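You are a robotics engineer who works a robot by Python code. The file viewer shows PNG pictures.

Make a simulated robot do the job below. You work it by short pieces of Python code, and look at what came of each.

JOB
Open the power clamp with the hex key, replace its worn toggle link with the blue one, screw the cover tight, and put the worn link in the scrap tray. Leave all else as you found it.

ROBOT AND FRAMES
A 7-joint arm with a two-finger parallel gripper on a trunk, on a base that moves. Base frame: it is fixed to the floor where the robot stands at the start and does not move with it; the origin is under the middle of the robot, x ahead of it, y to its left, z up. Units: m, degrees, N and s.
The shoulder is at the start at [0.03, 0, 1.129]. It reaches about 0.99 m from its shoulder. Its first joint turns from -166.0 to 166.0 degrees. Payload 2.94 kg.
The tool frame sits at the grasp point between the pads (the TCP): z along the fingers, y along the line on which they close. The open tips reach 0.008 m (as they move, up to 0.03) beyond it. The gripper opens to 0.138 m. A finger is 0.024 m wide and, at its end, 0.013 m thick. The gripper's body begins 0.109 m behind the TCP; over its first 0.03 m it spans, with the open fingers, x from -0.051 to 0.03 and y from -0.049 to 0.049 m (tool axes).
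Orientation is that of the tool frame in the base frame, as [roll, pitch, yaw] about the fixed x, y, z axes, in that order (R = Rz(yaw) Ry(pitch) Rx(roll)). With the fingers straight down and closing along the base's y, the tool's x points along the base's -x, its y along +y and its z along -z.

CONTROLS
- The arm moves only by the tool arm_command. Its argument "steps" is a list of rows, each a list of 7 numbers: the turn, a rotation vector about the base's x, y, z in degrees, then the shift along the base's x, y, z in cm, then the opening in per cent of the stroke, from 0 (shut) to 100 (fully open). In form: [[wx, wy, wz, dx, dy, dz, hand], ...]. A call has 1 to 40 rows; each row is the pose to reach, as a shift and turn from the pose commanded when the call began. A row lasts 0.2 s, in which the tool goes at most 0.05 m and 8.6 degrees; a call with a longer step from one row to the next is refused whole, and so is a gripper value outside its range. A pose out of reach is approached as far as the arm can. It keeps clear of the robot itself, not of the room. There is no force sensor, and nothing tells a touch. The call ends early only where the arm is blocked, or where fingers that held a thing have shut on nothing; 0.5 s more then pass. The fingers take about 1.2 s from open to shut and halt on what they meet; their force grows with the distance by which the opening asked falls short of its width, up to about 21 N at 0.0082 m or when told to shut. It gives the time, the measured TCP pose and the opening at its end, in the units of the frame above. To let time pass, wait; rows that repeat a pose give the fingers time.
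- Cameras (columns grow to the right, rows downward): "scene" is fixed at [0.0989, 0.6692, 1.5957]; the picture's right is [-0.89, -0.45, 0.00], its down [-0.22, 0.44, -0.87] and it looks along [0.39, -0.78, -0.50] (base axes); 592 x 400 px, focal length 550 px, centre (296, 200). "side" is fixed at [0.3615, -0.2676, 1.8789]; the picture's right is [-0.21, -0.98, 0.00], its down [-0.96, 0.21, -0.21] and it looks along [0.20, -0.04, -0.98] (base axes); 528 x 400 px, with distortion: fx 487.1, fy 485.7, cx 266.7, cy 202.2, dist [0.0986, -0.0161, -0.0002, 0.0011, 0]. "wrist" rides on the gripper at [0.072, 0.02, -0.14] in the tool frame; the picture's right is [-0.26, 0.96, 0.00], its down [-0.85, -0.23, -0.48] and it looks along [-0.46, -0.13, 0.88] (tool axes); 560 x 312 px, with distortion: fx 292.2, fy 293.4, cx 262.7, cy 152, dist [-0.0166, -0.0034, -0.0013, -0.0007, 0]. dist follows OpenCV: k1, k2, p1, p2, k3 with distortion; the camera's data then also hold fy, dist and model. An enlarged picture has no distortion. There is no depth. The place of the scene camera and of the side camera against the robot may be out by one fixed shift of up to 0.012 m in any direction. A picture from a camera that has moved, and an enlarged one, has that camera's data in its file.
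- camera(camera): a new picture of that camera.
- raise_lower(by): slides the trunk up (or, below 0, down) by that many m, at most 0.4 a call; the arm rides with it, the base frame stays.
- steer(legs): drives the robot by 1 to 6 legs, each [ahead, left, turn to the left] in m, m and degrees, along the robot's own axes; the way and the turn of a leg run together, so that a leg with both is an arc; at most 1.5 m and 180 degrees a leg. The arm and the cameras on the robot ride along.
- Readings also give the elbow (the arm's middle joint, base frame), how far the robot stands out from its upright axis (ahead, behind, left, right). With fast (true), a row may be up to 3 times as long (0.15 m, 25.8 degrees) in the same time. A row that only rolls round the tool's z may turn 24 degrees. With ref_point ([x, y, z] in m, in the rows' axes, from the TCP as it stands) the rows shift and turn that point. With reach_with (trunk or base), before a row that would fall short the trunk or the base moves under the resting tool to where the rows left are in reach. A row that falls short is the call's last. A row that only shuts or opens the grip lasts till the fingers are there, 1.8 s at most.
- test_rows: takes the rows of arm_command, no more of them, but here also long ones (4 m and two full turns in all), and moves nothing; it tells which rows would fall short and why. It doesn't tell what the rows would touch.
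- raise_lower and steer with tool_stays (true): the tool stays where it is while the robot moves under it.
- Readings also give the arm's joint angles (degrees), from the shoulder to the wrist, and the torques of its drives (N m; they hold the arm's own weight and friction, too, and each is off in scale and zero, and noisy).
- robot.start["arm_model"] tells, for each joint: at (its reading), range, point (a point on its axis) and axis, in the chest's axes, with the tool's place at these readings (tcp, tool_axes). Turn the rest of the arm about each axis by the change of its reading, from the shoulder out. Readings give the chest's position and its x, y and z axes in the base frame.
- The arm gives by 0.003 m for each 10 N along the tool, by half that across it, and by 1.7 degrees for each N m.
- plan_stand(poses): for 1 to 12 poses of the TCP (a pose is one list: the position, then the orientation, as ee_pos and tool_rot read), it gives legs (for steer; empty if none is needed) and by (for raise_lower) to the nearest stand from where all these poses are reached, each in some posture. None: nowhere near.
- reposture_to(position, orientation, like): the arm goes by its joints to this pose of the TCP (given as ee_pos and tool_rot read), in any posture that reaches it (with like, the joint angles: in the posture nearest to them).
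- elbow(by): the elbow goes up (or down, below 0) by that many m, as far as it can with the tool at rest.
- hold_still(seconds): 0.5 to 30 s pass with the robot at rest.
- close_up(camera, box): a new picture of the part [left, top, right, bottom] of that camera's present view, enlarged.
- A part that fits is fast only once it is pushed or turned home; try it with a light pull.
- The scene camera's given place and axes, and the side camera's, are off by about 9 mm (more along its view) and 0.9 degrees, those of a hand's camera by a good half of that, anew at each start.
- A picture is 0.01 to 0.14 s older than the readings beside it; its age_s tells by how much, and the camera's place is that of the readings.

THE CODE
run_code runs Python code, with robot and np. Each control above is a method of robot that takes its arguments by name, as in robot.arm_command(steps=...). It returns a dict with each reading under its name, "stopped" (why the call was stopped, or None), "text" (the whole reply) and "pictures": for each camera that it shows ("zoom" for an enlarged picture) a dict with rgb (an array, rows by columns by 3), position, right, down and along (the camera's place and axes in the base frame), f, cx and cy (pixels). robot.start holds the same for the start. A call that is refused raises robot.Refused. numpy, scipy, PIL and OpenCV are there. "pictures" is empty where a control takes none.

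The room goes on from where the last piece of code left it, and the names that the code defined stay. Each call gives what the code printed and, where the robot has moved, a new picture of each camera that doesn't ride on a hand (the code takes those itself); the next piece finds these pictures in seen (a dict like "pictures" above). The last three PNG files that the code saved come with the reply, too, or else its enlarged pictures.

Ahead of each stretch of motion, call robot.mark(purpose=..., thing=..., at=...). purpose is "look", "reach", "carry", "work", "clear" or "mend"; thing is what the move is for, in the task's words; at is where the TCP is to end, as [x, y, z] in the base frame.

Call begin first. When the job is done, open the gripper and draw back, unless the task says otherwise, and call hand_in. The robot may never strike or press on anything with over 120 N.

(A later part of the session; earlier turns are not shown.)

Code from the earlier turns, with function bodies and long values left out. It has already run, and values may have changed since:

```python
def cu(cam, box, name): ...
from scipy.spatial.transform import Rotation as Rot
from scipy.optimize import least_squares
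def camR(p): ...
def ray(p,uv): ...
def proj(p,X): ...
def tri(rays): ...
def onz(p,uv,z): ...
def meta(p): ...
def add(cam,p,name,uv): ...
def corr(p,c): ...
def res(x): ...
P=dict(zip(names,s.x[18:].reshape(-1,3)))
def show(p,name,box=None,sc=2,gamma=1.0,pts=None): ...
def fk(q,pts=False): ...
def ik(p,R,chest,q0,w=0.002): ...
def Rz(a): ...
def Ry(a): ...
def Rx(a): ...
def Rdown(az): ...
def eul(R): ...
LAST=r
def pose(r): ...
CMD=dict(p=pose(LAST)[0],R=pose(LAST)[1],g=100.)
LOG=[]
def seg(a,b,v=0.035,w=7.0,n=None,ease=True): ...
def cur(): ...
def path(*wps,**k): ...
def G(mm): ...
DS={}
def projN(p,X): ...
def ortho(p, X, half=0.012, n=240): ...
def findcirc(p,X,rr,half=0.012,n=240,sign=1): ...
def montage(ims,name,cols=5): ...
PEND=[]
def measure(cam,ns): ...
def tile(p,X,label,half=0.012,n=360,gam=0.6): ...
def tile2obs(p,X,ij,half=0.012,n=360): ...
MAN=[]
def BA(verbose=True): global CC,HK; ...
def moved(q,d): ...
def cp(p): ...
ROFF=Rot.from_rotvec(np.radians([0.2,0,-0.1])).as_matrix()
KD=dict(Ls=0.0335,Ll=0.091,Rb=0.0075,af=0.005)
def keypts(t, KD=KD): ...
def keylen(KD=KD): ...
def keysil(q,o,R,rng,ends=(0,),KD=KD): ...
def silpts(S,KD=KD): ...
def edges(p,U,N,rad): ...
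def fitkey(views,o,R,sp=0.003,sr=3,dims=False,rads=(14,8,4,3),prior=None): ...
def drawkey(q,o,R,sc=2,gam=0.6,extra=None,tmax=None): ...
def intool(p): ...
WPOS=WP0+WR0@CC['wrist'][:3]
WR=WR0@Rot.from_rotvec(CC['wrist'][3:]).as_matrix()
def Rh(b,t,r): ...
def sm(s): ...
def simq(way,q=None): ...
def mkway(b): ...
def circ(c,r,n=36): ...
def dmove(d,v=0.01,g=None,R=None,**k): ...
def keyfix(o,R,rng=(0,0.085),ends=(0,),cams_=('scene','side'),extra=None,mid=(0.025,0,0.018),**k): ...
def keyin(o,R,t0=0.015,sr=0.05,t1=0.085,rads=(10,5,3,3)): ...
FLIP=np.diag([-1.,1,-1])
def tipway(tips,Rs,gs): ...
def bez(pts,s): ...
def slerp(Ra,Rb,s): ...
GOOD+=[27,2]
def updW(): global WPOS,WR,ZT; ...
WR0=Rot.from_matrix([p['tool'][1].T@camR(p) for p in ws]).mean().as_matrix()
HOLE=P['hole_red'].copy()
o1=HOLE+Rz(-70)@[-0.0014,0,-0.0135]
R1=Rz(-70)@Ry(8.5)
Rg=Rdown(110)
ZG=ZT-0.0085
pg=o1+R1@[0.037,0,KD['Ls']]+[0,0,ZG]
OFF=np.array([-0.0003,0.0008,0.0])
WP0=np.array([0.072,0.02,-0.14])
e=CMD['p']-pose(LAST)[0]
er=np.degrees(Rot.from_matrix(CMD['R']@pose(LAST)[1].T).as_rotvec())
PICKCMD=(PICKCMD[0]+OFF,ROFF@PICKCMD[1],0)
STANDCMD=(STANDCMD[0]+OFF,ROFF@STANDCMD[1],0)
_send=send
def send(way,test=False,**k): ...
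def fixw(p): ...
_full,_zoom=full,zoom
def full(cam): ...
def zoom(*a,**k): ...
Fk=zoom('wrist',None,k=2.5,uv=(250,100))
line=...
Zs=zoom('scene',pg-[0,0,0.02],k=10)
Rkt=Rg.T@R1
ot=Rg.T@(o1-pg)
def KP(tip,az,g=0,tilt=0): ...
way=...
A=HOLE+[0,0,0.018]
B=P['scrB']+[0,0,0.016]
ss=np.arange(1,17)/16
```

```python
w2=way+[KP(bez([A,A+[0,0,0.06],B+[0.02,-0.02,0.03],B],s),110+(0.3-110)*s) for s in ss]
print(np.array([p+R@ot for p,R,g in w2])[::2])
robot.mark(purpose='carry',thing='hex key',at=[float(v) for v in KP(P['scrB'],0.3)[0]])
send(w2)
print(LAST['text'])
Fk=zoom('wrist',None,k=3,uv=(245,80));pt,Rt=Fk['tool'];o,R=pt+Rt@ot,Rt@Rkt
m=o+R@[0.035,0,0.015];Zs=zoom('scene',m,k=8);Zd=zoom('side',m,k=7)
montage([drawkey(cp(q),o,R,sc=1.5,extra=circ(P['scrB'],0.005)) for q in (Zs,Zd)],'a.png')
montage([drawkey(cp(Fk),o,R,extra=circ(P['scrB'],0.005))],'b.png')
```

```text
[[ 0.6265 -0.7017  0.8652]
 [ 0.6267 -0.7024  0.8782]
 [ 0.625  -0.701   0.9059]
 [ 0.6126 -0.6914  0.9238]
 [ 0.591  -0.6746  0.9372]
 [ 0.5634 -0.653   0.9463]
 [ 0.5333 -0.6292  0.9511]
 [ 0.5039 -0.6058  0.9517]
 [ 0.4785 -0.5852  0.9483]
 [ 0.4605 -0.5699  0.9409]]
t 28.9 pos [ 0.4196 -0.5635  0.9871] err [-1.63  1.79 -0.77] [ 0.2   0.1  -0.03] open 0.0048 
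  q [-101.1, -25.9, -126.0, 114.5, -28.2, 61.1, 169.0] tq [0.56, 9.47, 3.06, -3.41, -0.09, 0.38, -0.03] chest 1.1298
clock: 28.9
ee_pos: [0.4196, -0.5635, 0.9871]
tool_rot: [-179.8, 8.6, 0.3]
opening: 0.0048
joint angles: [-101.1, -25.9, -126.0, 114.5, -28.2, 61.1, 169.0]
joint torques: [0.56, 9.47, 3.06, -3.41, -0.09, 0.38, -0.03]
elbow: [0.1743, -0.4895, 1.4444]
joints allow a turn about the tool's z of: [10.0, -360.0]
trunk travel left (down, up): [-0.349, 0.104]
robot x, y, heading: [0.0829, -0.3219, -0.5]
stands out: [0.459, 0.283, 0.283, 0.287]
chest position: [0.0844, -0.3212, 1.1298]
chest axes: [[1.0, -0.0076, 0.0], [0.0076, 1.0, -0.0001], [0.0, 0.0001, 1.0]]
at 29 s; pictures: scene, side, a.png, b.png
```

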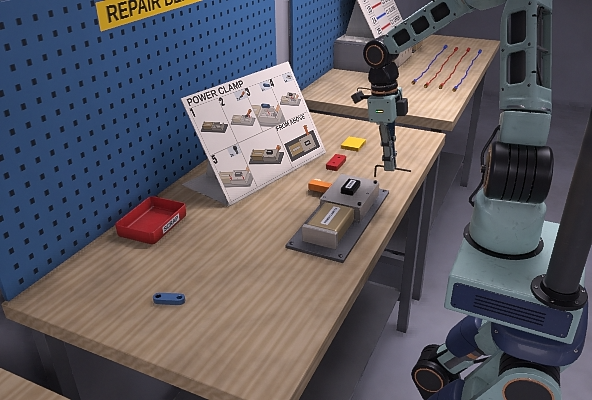

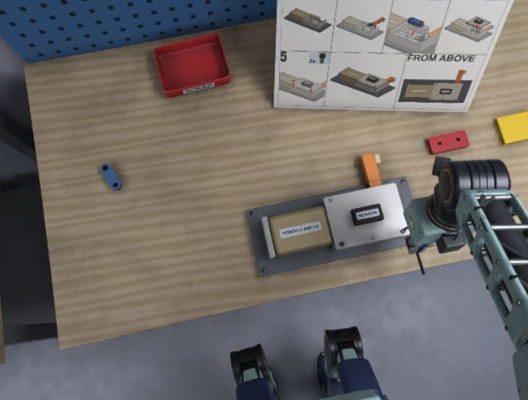

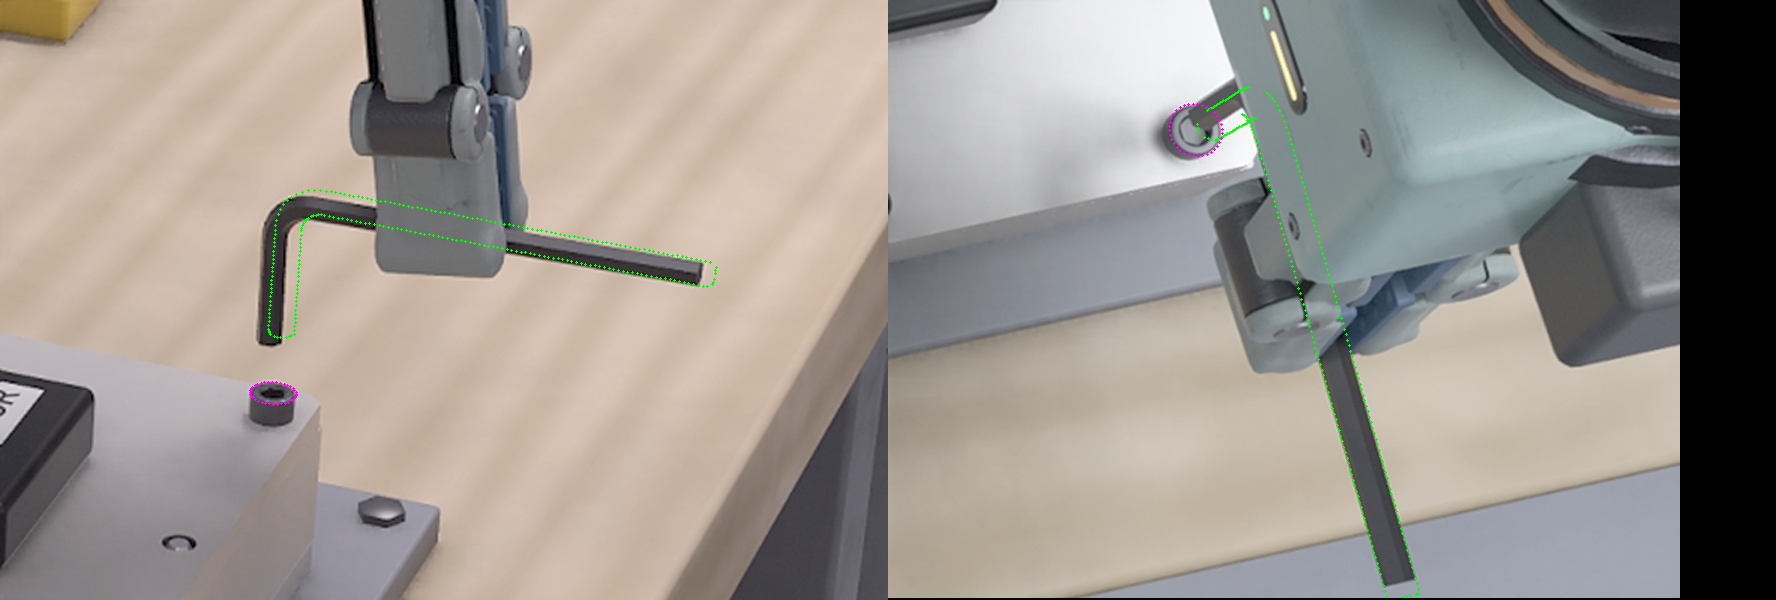

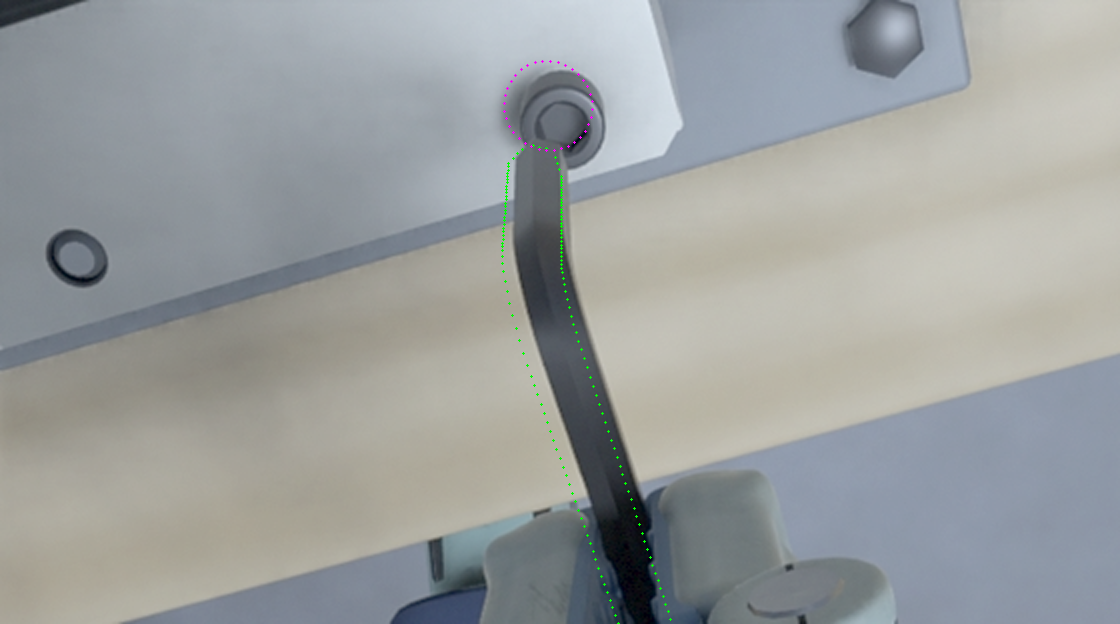

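```python
def headpts(q,c,key=None,h=0.006):
    v=q['position']-c;a0=np.arctan2(v[1],v[0]);th=np.linspace(-1.45,1.45,30)
    X=np.vstack([c+np.stack([0.005*np.cos(a0+th),0.005*np.sin(a0+th),-h+0*th],-1),c+np.stack([-0.00495*np.cos(a0+th),-0.00495*np.sin(a0+th),-0.0005+0*th],-1)])
    ang=np.r_[a0+th,a0+th+np.pi];T=np.stack([-np.sin(ang),np.cos(ang),0*ang],-1)
    U=projN(q,X);d=projN(q,X+T*1e-4)-U;N=np.stack([-d[:,1],d[:,0]],-1);N/=np.linalg.norm(N,axis=1)[:,None]
    N*=np.sign(((U-U.mean(0))*N).sum(1))[:,None]
    m=np.ones(len(X),bool)
    if key is not None:
        K=projN(q,key[0]+keypts(np.arange(0.0,0.06,0.0005)).reshape(-1,3)@key[1].T);px=q['f']/np.linalg.norm(v)
        m=np.linalg.norm(U[:,None]-K[None],axis=2).min(1)>0.0016*px
    return X[m]-c,N[m]
def fithead(q,c,key=None,rads=(30,12,5,3),free=(0,1)):
    c=np.array(c,float)
    for rad in rads:
        X,N=headpts(q,c,key);U=projN(q,c+X);d,ok=edges(q,U,N,rad);E=U+N*d[:,None]
        def res(x):
            cc=c.copy();cc[list(free)]+=x;return ((projN(q,cc+X)-E)*N).sum(1)[ok]
        s=least_squares(res,np.zeros(len(free)),x_scale=0.001,loss='soft_l1');c[list(free)]+=s.x
    return c,c+X,np.sqrt(np.mean(s.fun**2))
Wh=zoom('wrist',P['scrB'],k=6);c,X,e=fithead(cp(Wh),P['scrB']+[-0.002,-0.001,0],(o,R));print((c-P['scrB'])*1000,e)
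ims=measure('wrist',['dowel']);GOOD+=[len(PEND)-1];MAN.append(('wrist',meta(Wh),'scrB',projN(cp(Wh),c)))
show(Wh,'c.png',gamma=0.6,pts=projN(cp(Wh),X)-.5)
BA();updW()
o,R=fitkey([(cp(Zs),[(0,0.042),(0.082,0.12)],(0,1)),(cp(Zd),[(0.082,0.12)],(1,))],o+[0.002,0,-0.002],R,rads=(12,6,3,3))
print((o-P['scrB'])*1000,eul(R))
o,R,kd=fitkey([(cp(Zs),[(0,0.042),(0.082,0.12)],(0,1)),(cp(Zd),[(0.082,0.12)],(1,)),(cp(Fk),[(0.004,0.052)],())],o,R,rads=(6,3,3),dims=True)
print((o-P['scrB'])*1000,eul(R),kd);KD.update(kd)
montage([drawkey(cp(q),o,R,sc=1.5,extra=circ(P['scrB'],0.005)) for q in (Zs,Zd)],'a.png')
montage([drawkey(cp(Fk),o,R,extra=circ(P['scrB'],0.005))],'b.png')
def toolof(p):
    t,Rt=p['tool'];d=DS.get(p['stop'],np.zeros(6));return t+d[:3],Rot.from_rotvec(d[3:]).as_matrix()@Rt
pt,Rt=toolof(Fk);print(Rt.T@(o-pt),eul(FLIP@Rt.T@R),ot,eul(FLIP@Rkt),(pt-CMD['p'])*1000)
```

```text
[-2.94   -0.6931  0.    ] 0.6329257362053321
28 wrist dowel [-2.87 -0.77  0.  ] 3.68 0.88
cost 24.220515028156427 n 192 max 1.9750532336615068 136
[[ 0.0128 -0.0019  0.     -0.0038  0.0099  0.0168]
 [ 0.0055 -0.     -0.0013  0.007  -0.004  -0.0046]
 [ 0.0014  0.0032 -0.0079 -0.0014  0.0025  0.0113]] 
 [0.0003 0.0007 0.0008 0.0023 0.0017 0.002 ] 
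 [[ 0.0144  0.0221 -0.0099]
 [ 0.0136  0.0232 -0.0495]
 [ 0.0124  0.0086  0.0281]]
0.0 [ 0.17 -0.62  0.68] [-0.08 -0.03 -0.01]
3.3 [-0.18 -0.22  0.24] [-0.1  -0.1  -0.15]
5.8 [-0.23 -0.85 -0.46] [ 0.06  0.12 -0.08]
7.7 [ 0.09 -1.06  1.07] [-0.09  0.03  0.02]
16.5 [-0.33  0.18 -0.71] [-0.04  0.01  0.03]
17.3 [0.02 1.06 0.03] [ 0.03 -0.   -0.  ]
22.6 [-0.16  0.47  0.  ] [ 0.02  0.01 -0.  ]
28.9 [ 1.04  0.51 -0.16] [ 0.04 -0.04  0.03]
bolt [ 0.4395 -0.6078  0.8741] [0.5 0.6 1. ]
dowel [ 0.4537 -0.5033  0.915 ] [0.6 0.5 0.9]
dowel2 [ 0.5451 -0.4406  0.915 ] [0.7 0.7 0.9]
hole_dark [ 0.6264 -0.7424  0.8775] [0.6 0.4 0.8]
hole_red [ 0.626  -0.7023  0.8775] [0.5 0.5 0.8]
keymark [ 0.6123 -0.8525  0.8804] [0.7 0.5 0.9]
keytip [ 0.6121 -0.8051  0.8771] [0.7 0.7 1. ]
ldark [0.7205 0.0056 0.8746] [1.7 1.8 1.6]
lplain [ 0.6794 -0.0101  0.8746] [1.6 1.7 1.6]
scrA [ 0.4534 -0.4414  0.9206] [0.7 0.6 0.9]
scrB [ 0.4541 -0.5652  0.9207] [0.5 0.4 0.9]
keyfit rms 0.31 [177, 85]
[ 0.8789  3.2439 14.122 ] [  -2.6628   -1.1195 -179.3417]
keyfit rms 0.3 [176, 85, 96]
[ 1.2154  1.8131 13.3032] [  -1.0002   -1.266  -179.7453] {'Ls': np.float64(0.03310989562955554), 'Ll': np.float64(0.09203465507930468), 'Rb': np.float64(0.008302524532870578), 'af': 0.005}
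[0.042  0.0007 0.0481] [-0.7535  7.3136 -0.1179] [0.0414 0.     0.0465] [-0.   8.5  0. ] [-0.2253  2.0816 -0.0519]
at 29 s; pictures: c.png, a.png, b.png
```

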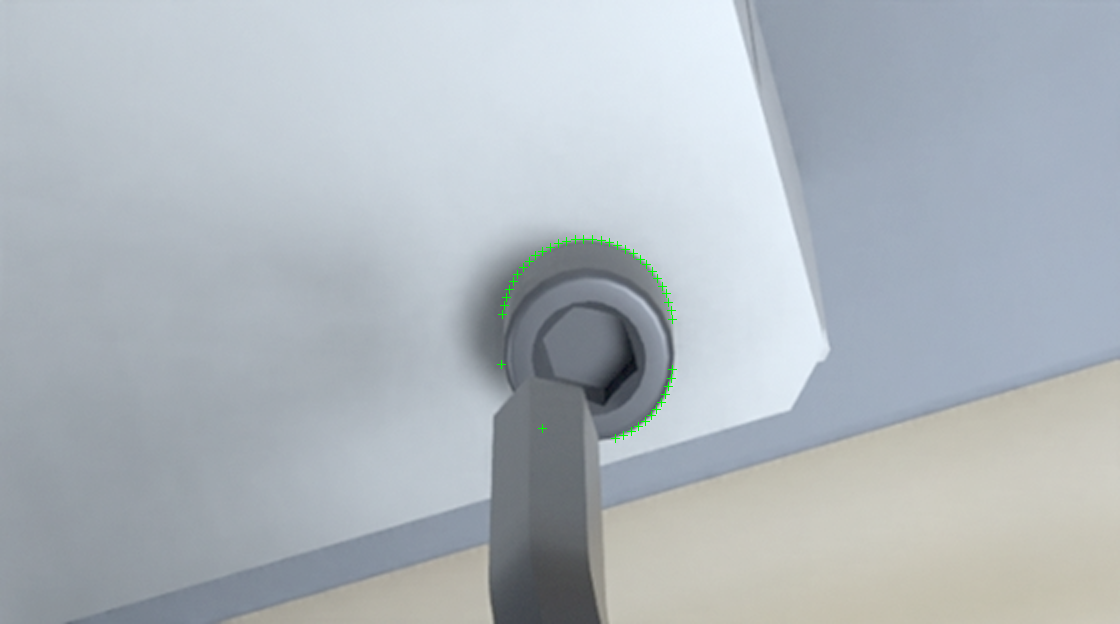

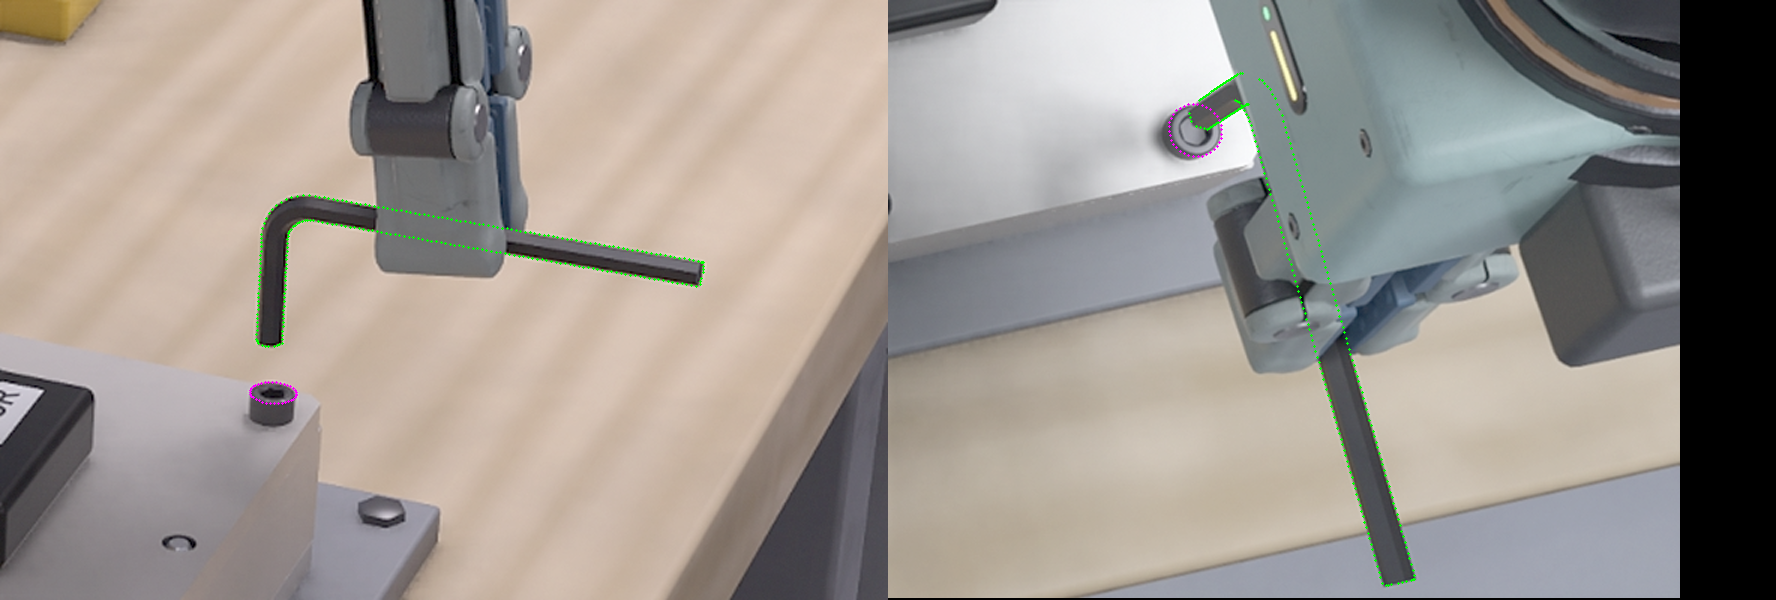

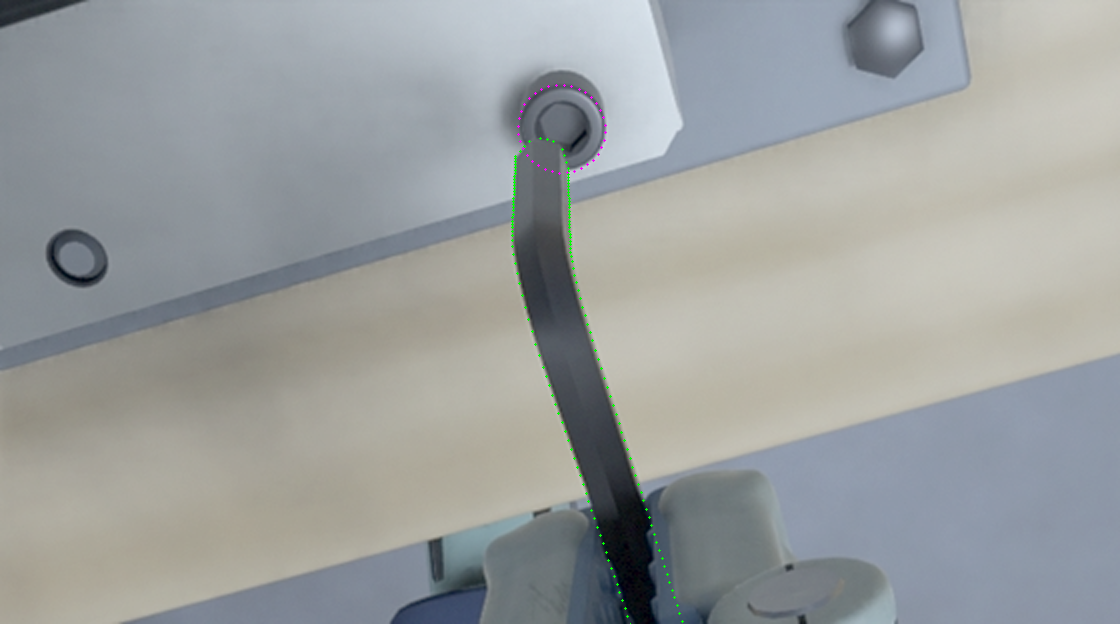

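```python
print(projN(cp(Wh),o+keypts(0.)[0]@R.T)*2)
obsC=np.array([[494,414],[533,376],[584,388]])/2;qq=cp(Wh)
U=projN(qq,o+keypts(0.)[0]@R.T);idx=[np.linalg.norm(U-u,axis=1).argmin() for u in obsC]
o,R=fitkey([(cp(Zs),[(0,0.042),(0.082,0.12)],(0,1)),(cp(Zd),[(0.082,0.12)],(1,)),(cp(Fk),[(0.004,0.052)],()),(qq,[(0.002,0.02)],())],o,R,rads=(3,3),prior=lambda o,R:3*(projN(qq,o+keypts(0.)[0][idx]@R.T)-obsC).ravel())
print((o-P['scrB'])*1000,eul(R),projN(cp(Wh),o+keypts(0.)[0][idx]@R.T)*2)
ot=Rt.T@(o-pt);Rkt=Rt.T@R;print(ot,eul(FLIP@Rkt))
for n in['scrA','scrB']:
    q=cp(zoom('scene',P[n],k=12));c,X,e=fithead(q,P[n],rads=(5,3),free=(0,2));print(n,(c-P[n])*1000,e)
def _send(way,test=False,fast=False,quiet=False):
    global LAST
    rows=[];prev=np.zeros(3)
    for p,R,g in way:
        v=np.degrees(Rot.from_matrix(R@CMD['R'].T).as_rotvec());a=np.linalg.norm(v)
        if a>1e-6: v=min([v*(1+k*360/a) for k in(-1,0,1)],key=lambda u:np.linalg.norm(u-prev))
        prev=v;rows.append([float(x) for x in list(v)+list((np.array(p)-CMD['p'])*100)+[g]])
    if test: print(robot.test_rows(steps=rows)['text']);return
    r=robot.arm_command(steps=rows,fast=True) if fast else robot.arm_command(steps=rows)
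    LAST=r;CMD.update(p=np.array(way[-1][0],float),R=way[-1][1],g=way[-1][2])
    p,R=pose(r);e=(p-CMD['p'])*1000;er=np.degrees(Rot.from_matrix(R@CMD['R'].T).as_rotvec())
    LOG.append((dict(CMD),{k:v for k,v in r.items() if k!='pictures'}))
    if not quiet: print('t',r['clock'],'pos',p,'err',e.round(2),er.round(2),'open',r['opening'],'\n  q',r['joint angles'],'tq',r['joint torques'])
    return r
ZTOP={n:P[n][2] for n in['scrA','scrB']}
def cmdtip(): return CMD['p']+CMD['R']@ot
def gap(n,save='a.png',inside=False,verbose=True):
    global GAPQ
    f=full('wrist');W=zoom('wrist',None,k=6,f=f,uv=proj(intool(f),ot)+[0,4]);t,Rt=W['tool'];c=np.r_[P[n][:2],ZTOP[n]]
    S=cp(zoom('scene',c+[0,0,0.012],k=12));R=Rt@Rkt;t=t.copy();qt=intool(W)
    c,Xs,es=fithead(S,c,(t+Rt@ot,R),rads=(6,3,3),free=(2,));ZTOP[n]=c[2]
    for it,rad in enumerate((10,5,3)):
        q=dict(qt);q['position']=t+Rt@WPOS;q['right'],q['down'],q['along']=(Rt@WR).T
        cw,Xw,ew=fithead(q,c,(t+Rt@ot,R),rads=(22,10,4) if it==0 else (4,3));Uw=projN(q,Xw);t+=c-cw
        d=c-(t+Rt@WPOS);d/=np.linalg.norm(d);o=t+Rt@ot
        Sl=keysil(S,o,R,[(0.007 if inside else 0.002,0.05)],() if inside else (0,));K=silpts(Sl)@R.T;N=np.array([s[4] for s in Sl]);U=projN(S,o+K);dd,ok=edges(S,U,N,rad);E=U+N*dd[:,None]
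        s=least_squares(lambda x:np.r_[((projN(S,o+K+d*x[0])-E)*N).sum(1)[ok],x[0]/0.002],[0.],x_scale=0.001,loss='soft_l1',f_scale=0.5);t+=d*s.x[0]
    o=t+Rt@ot;q['position']=t+Rt@WPOS;GAPQ=(q,S,t,Rt)
    if verbose: print(' gap',((o-c)*1000).round(2),'raised',round((c[2]-P[n][2])*1000,2),'tip-cmd',((o-cmdtip())*1000).round(2),'rms',round(es,2),round(ew,2),np.sqrt(np.mean(s.fun**2)).round(2))
    if save: montage([drawkey(q,o,R,sc=2,extra=Xw+c-cw,tmax=0.05)[60:560,310:810],drawkey(S,o,R,sc=2,extra=Xs,tmax=0.05)[130:630,340:840]],save)
    return o-c
OFF=np.array([-0.0003,0.0015,0]);AZ=0.3
robot.mark(purpose='work',thing='cover screw',at=[float(v) for v in KP(P['scrB']-[0,0,0.003],0.3)[0]])
send([KP(P['scrB']+[0,0,z]-OFF,AZ) for z in(0.008,0.004,0.002)])
g=gap('scrB')
```

```text
[[563.7484 476.0771]
 [599.6396 437.6054]
 [583.6974 385.8988]
 [531.1439 373.0367]
 [495.2352 412.3288]
 [511.8935 463.6576]]
keyfit rms 0.36 [176, 85, 96, 36]
[ 1.1426  1.8631 13.3323] [  -1.1004   -1.2646 -179.7625] [[494.7592 414.069 ]
 [530.6735 374.7791]
 [583.2172 387.6257]]
[0.0419 0.0006 0.0481] [-0.8563  7.315  -0.1352]
scrA [-0.1703  0.      0.4162] 0.343144305147816
scrB [0.0757 0.     0.2949] 0.3490252394376759
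t 29.8 pos [ 0.4176 -0.5644  0.9757] err [-1.37  1.19  0.  ] [-0.05  0.18 -0.12] open 0.0048 
  q [-102.0, -25.4, -127.9, 116.5, -29.0, 57.4, 169.7] tq [0.48, 10.37, 3.0, -3.33, -0.19, 0.18, 0.04]
 gap [ 1.16 -0.61  1.05] raised 0.23 tip-cmd [ 0.86  0.89 -0.73] rms 0.46 0.42 0.37
at 30 s; pictures: scene, side, a.png
```

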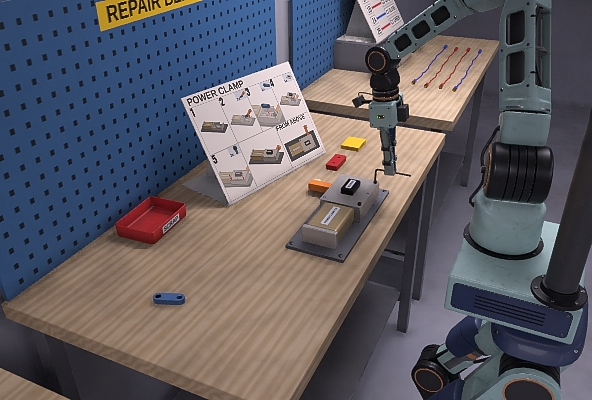

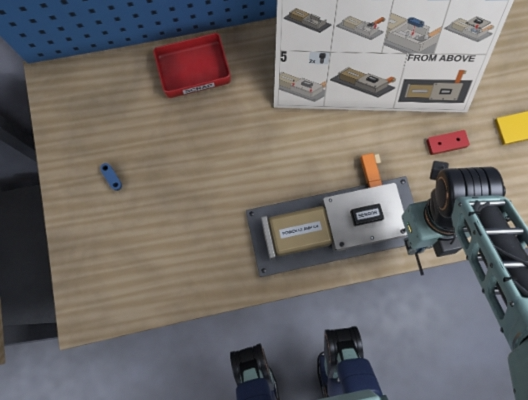

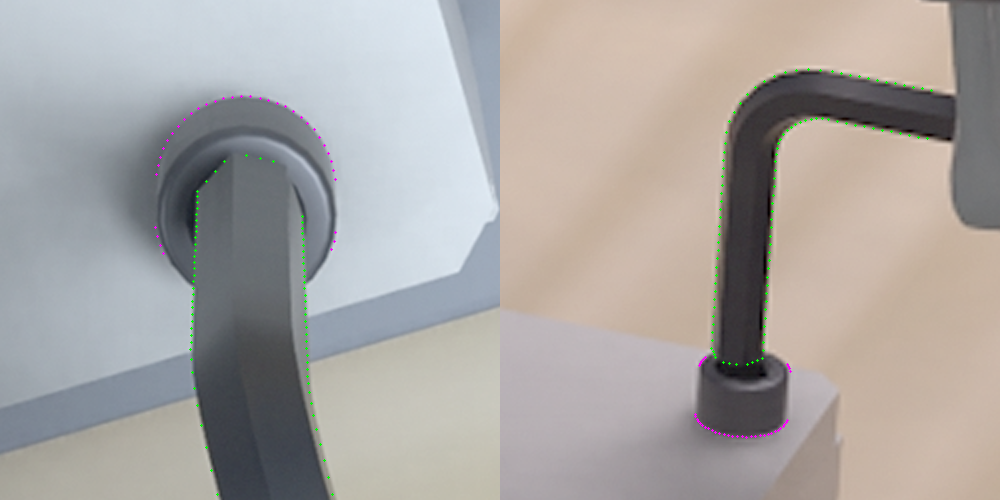

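```python
send([(CMD['p']+[-0.8*g[0],-0.8*g[1],-0.0002],CMD['R'],0)])
g=gap('scrB')
```

```text
t 30.1 pos [ 0.4176 -0.5643  0.9757] err [-0.44  0.81  0.2 ] [-0.05  0.18 -0.12] open 0.0048 
  q [-102.0, -25.4, -127.9, 116.5, -29.0, 57.5, 169.7] tq [0.42, 9.87, 3.07, -3.54, -0.19, 0.32, -0.01]
 gap [ 1.13 -0.54  1.17] raised 0.18 tip-cmd [ 1.76  0.47 -0.45] rms 0.77 0.4 0.55
at 30 s; pictures: scene, side, a.png
```

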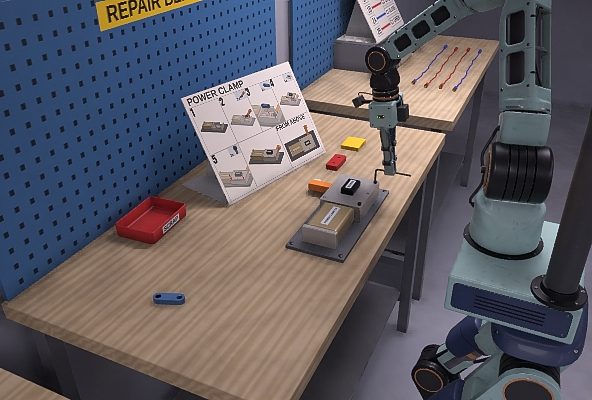

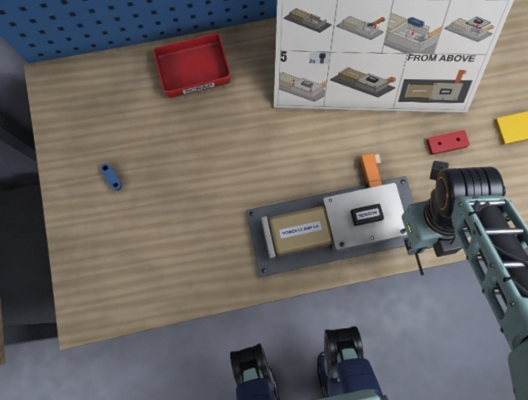

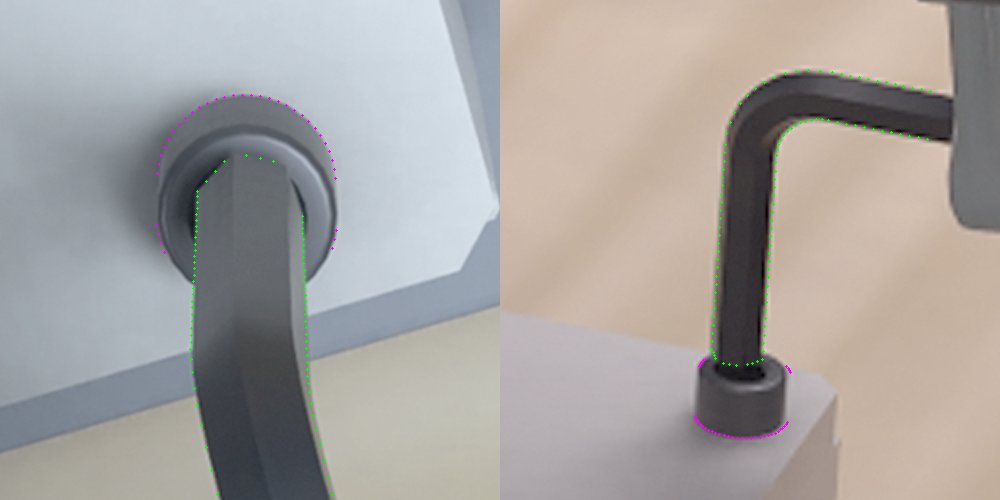

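```python
send([(CMD['p']+[-0.6*g[0],-0.6*g[1],-0.0003],CMD['R'],0)])
g=gap('scrB')
```

```text
t 30.5 pos [ 0.4178 -0.5639  0.9741] err [ 0.44  0.88 -1.1 ] [-0.15  0.18 -0.11] open 0.0048 
  q [-101.8, -25.3, -127.8, 116.8, -28.9, 57.3, 169.6] tq [0.45, 10.15, 3.33, -3.4, -0.12, 0.2, -0.02]
 gap [-0.15 -0.16  1.04] raised 0.25 tip-cmd [ 1.17  0.53 -0.21] rms 0.38 0.67 0.51
at 31 s; pictures: scene, side, a.png
```

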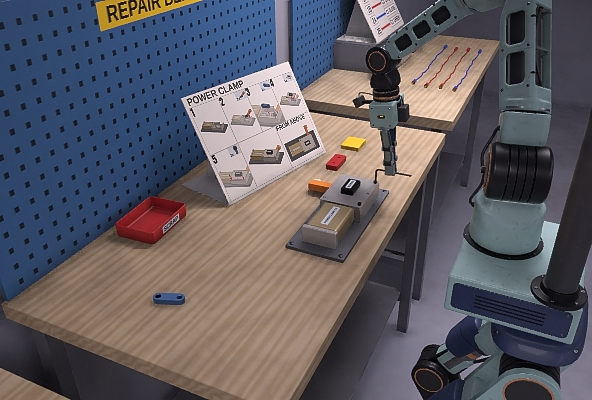

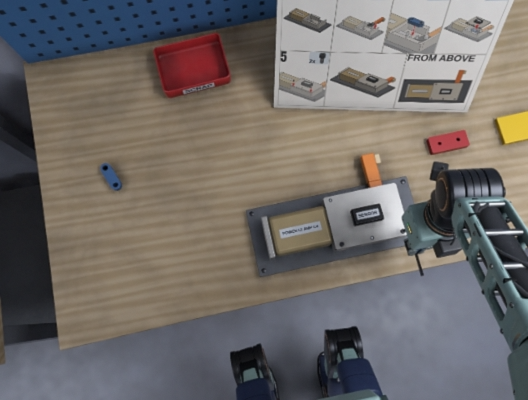

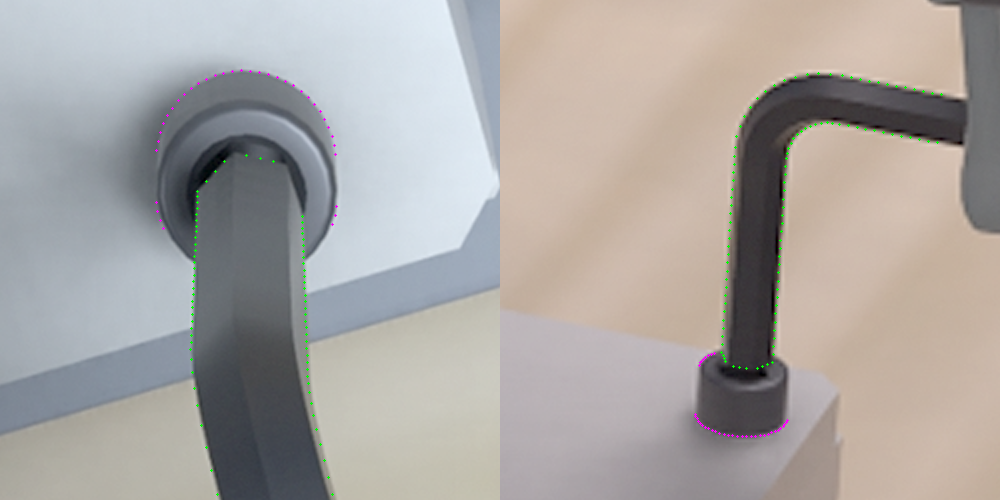

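```python
c=CMD['p'].copy()
send([(c+[0.0001,0,z],CMD['R'],0) for z in(-0.002,-0.004)])
g=gap('scrB',inside=True)
```

```text
t 31.2 pos [ 0.4174 -0.5636  0.9707] err [-0.06  1.18 -0.5 ] [-0.05  0.18 -0.12] open 0.0048 
  q [-102.2, -25.8, -128.1, 117.0, -29.5, 56.8, 170.1] tq [0.12, 10.21, 3.15, -3.33, -0.17, 0.3, 0.06]
 gap [-0.06  0.2  -3.68] raised 0.22 tip-cmd [ 1.15  0.88 -0.96] rms 0.67 0.56 0.49
at 31 s; pictures: scene, side, a.png
```

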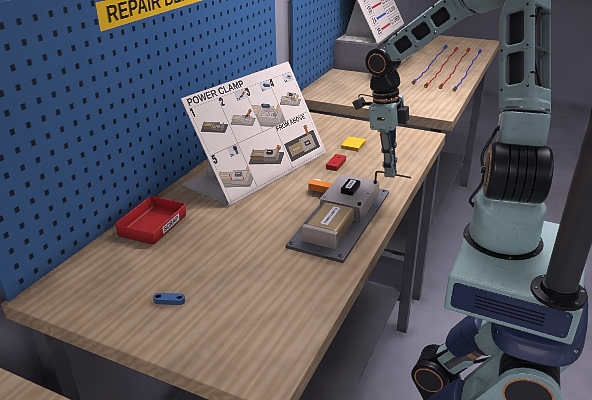

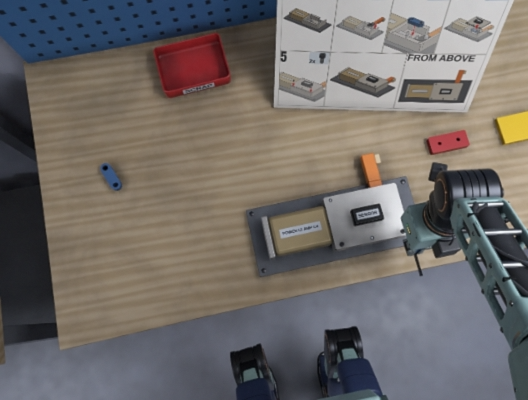

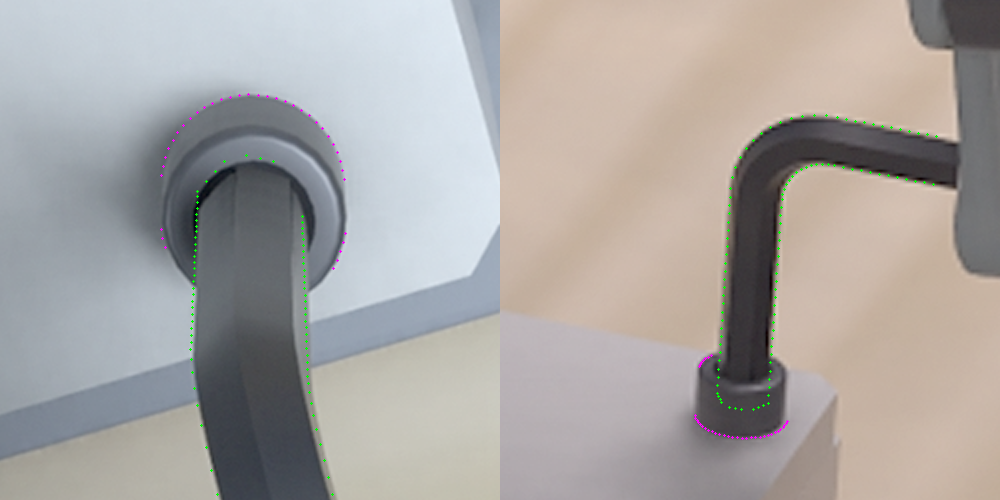

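```python
TC=cmdtip()
send([KP(TC,AZ+a) for a in (3,7,12,18,24,30)]);AZ+=30
g=gap('scrB',inside=True)
Fk=zoom('wrist',None,k=3,uv=(245,80));montage([drawkey(intool(Fk),ot,Rkt)],'b.png')
```

```text
t 32.8 pos [ 0.4226 -0.5819  0.9701] err [ 0.96  0.75 -1.1 ] [ 0.18 -0.03  0.06] open 0.0048 
  q [-97.4, -28.4, -122.2, 117.3, -37.2, 56.5, 145.3] tq [0.72, 10.45, 3.45, -3.26, -0.41, 0.25, 0.05]
 gap [ 0.13 -0.12 -3.54] raised 0.19 tip-cmd [ 1.34  0.57 -0.85] rms 0.79 0.43 0.5
at 33 s; pictures: scene, side, a.png, b.png
```

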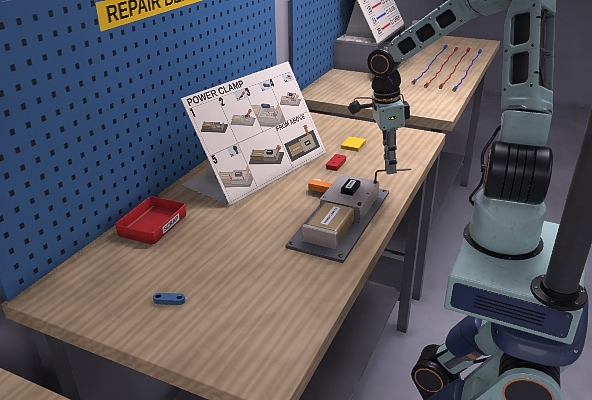

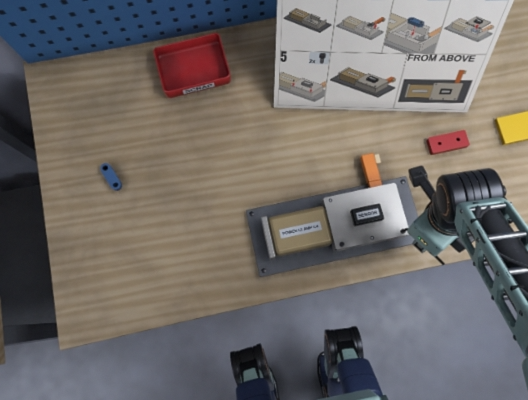

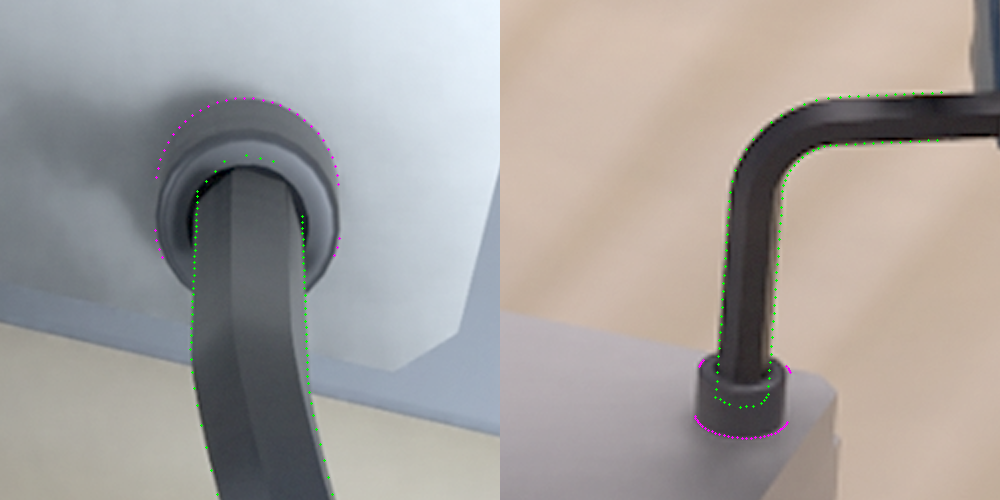

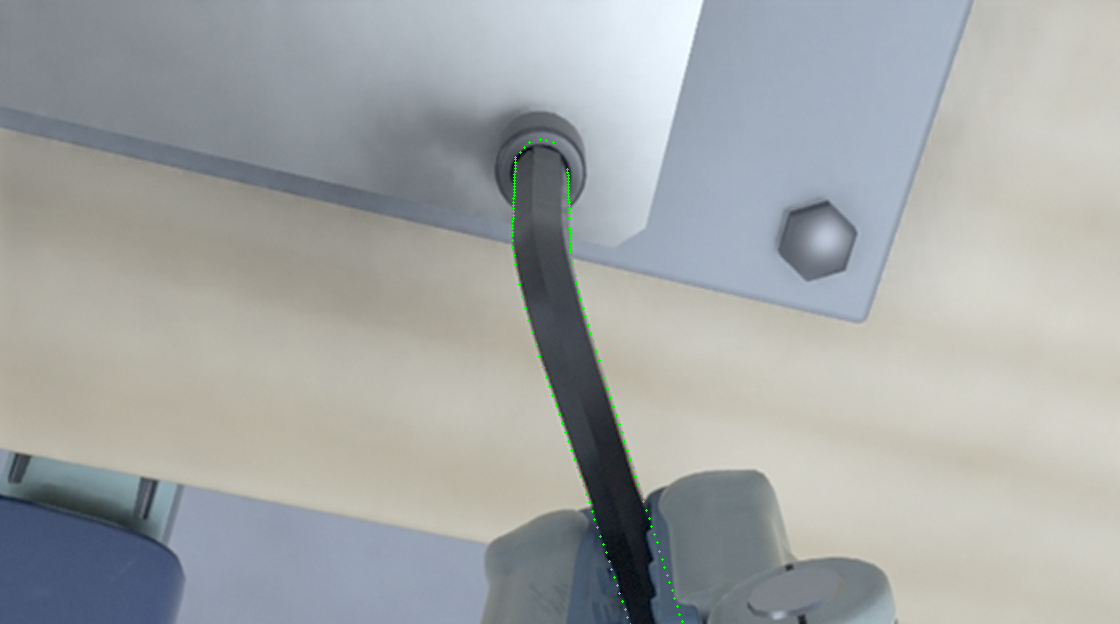

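```python
PITCH=0.001
def turnrows(tc,az0,az1,step=8.4,dz=None):
    n=int(np.ceil(abs(az1-az0)/step));dz=PITCH*(az1-az0)/360 if dz is None else dz
    return [KP(tc+[0,0,dz*s],az0+(az1-az0)*s) for s in np.arange(1,n+1)/n]
send(turnrows(TC,AZ,180.3,dz=0.0005));AZ=180.3
g=gap('scrB',inside=True)
Fk=zoom('wrist',None,k=3,uv=(245,80));montage([drawkey(intool(Fk),ot,Rkt)],'b.png')
```

```text
t 36.8 pos [ 0.4894 -0.5672  0.9724] err [ 1.07 -0.13  0.7 ] [-0.14 -0.28 -0.05] open 0.0049 
  q [-84.9, -55.4, -94.5, 115.7, -60.9, 64.8, 14.0] tq [0.96, 10.49, 6.55, -2.25, -0.35, 0.32, -0.03]
 gap [ 0.09 -3.05 -3.57] raised 0.59 tip-cmd [ 1.3  -2.36 -0.98] rms 0.63 0.9 1.56
at 37 s; pictures: scene, side, a.png, b.png
```

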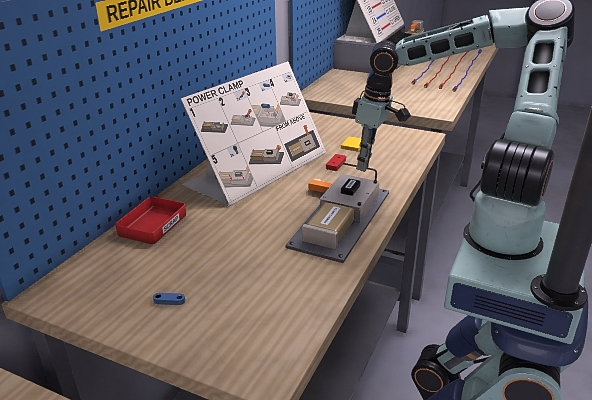

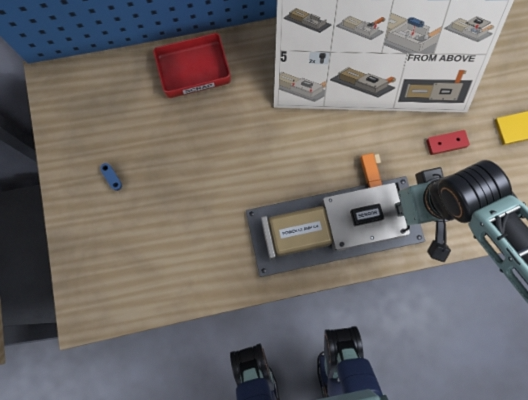

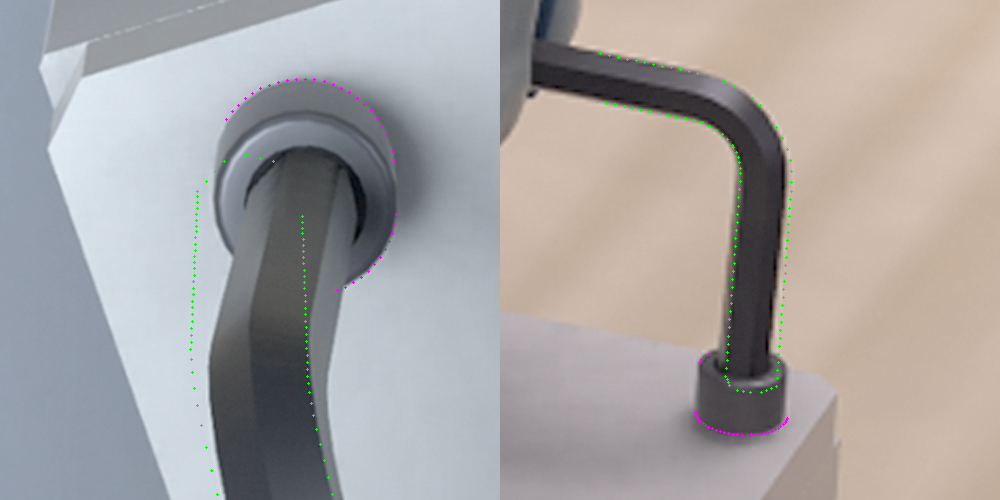

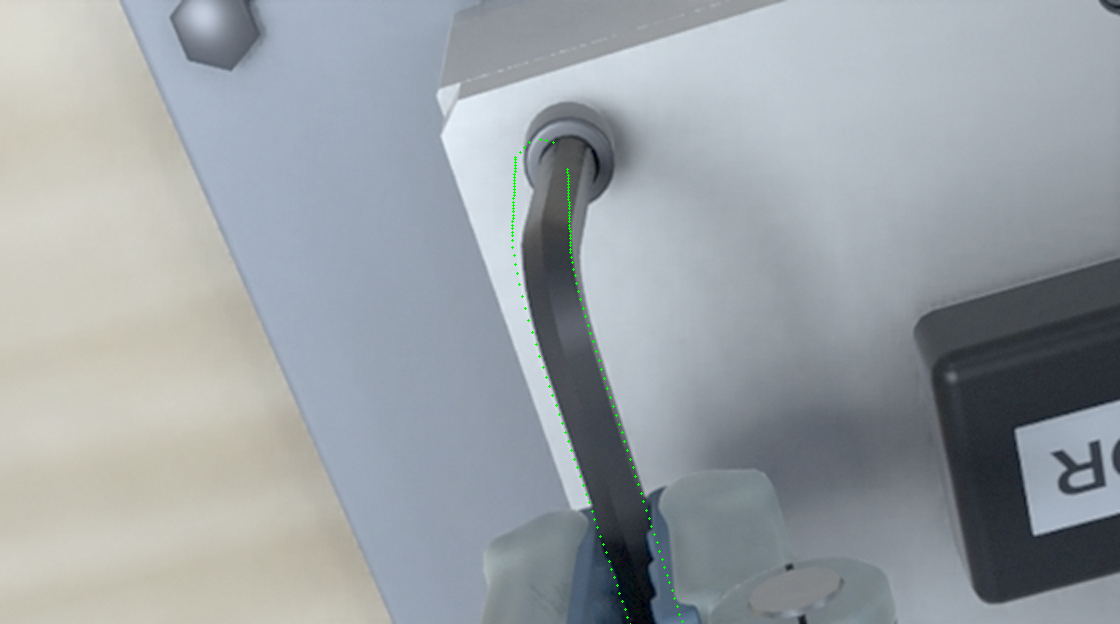

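```python
print(LAST['text'].split('joints allow')[1][:60] if 'joints allow' in LAST['text'] else '')
OFF=np.array([0.0012,-0.00075,-0.0009]);TOFF=np.array([0,-0.0016,0])
def KC(tip,az,g=0):
    p,R,g=KP(tip,az,g);return (p-OFF-R@TOFF,R,g)
def turnrows(n,az0,az1,z0,step=8.4):
    k=int(np.ceil(abs(az1-az0)/step))
    return [KC(np.r_[P[n][:2],z0+PITCH*(az1-az0)/360*s],az0+(az1-az0)*s) for s in np.arange(1,k+1)/k]
way=turnrows('scrB',AZ,364,ZTOP['scrB']-0.0034)
send(way,test=True)
send(way);AZ=364
g=gap('scrB',inside=True)
Fk=zoom('wrist',None,k=3,uv=(245,80));montage([drawkey(intool(Fk),ot,Rkt)],'b.png')
```

```text
a turn about the tool's z of: [200.0, -190.0]
trunk travel 
every row is in reach
t 41.6 pos [ 0.4178 -0.5669  0.9713] err [ 0.21  0.33 -1.03] [ 0.44  0.11 -0.08] open 0.0049 
  q [-85.0, -68.6, -85.3, 116.6, -67.0, 91.8, -163.0] tq [-0.11, 11.53, 8.83, -1.45, -0.15, 0.16, 0.0]
 gap [ 0.51 -0.59 -1.92] raised -0.5 tip-cmd [ 1.59  0.26 -1.05] rms 0.96 0.89 0.43
at 42 s; pictures: scene, side, a.png, b.png
```

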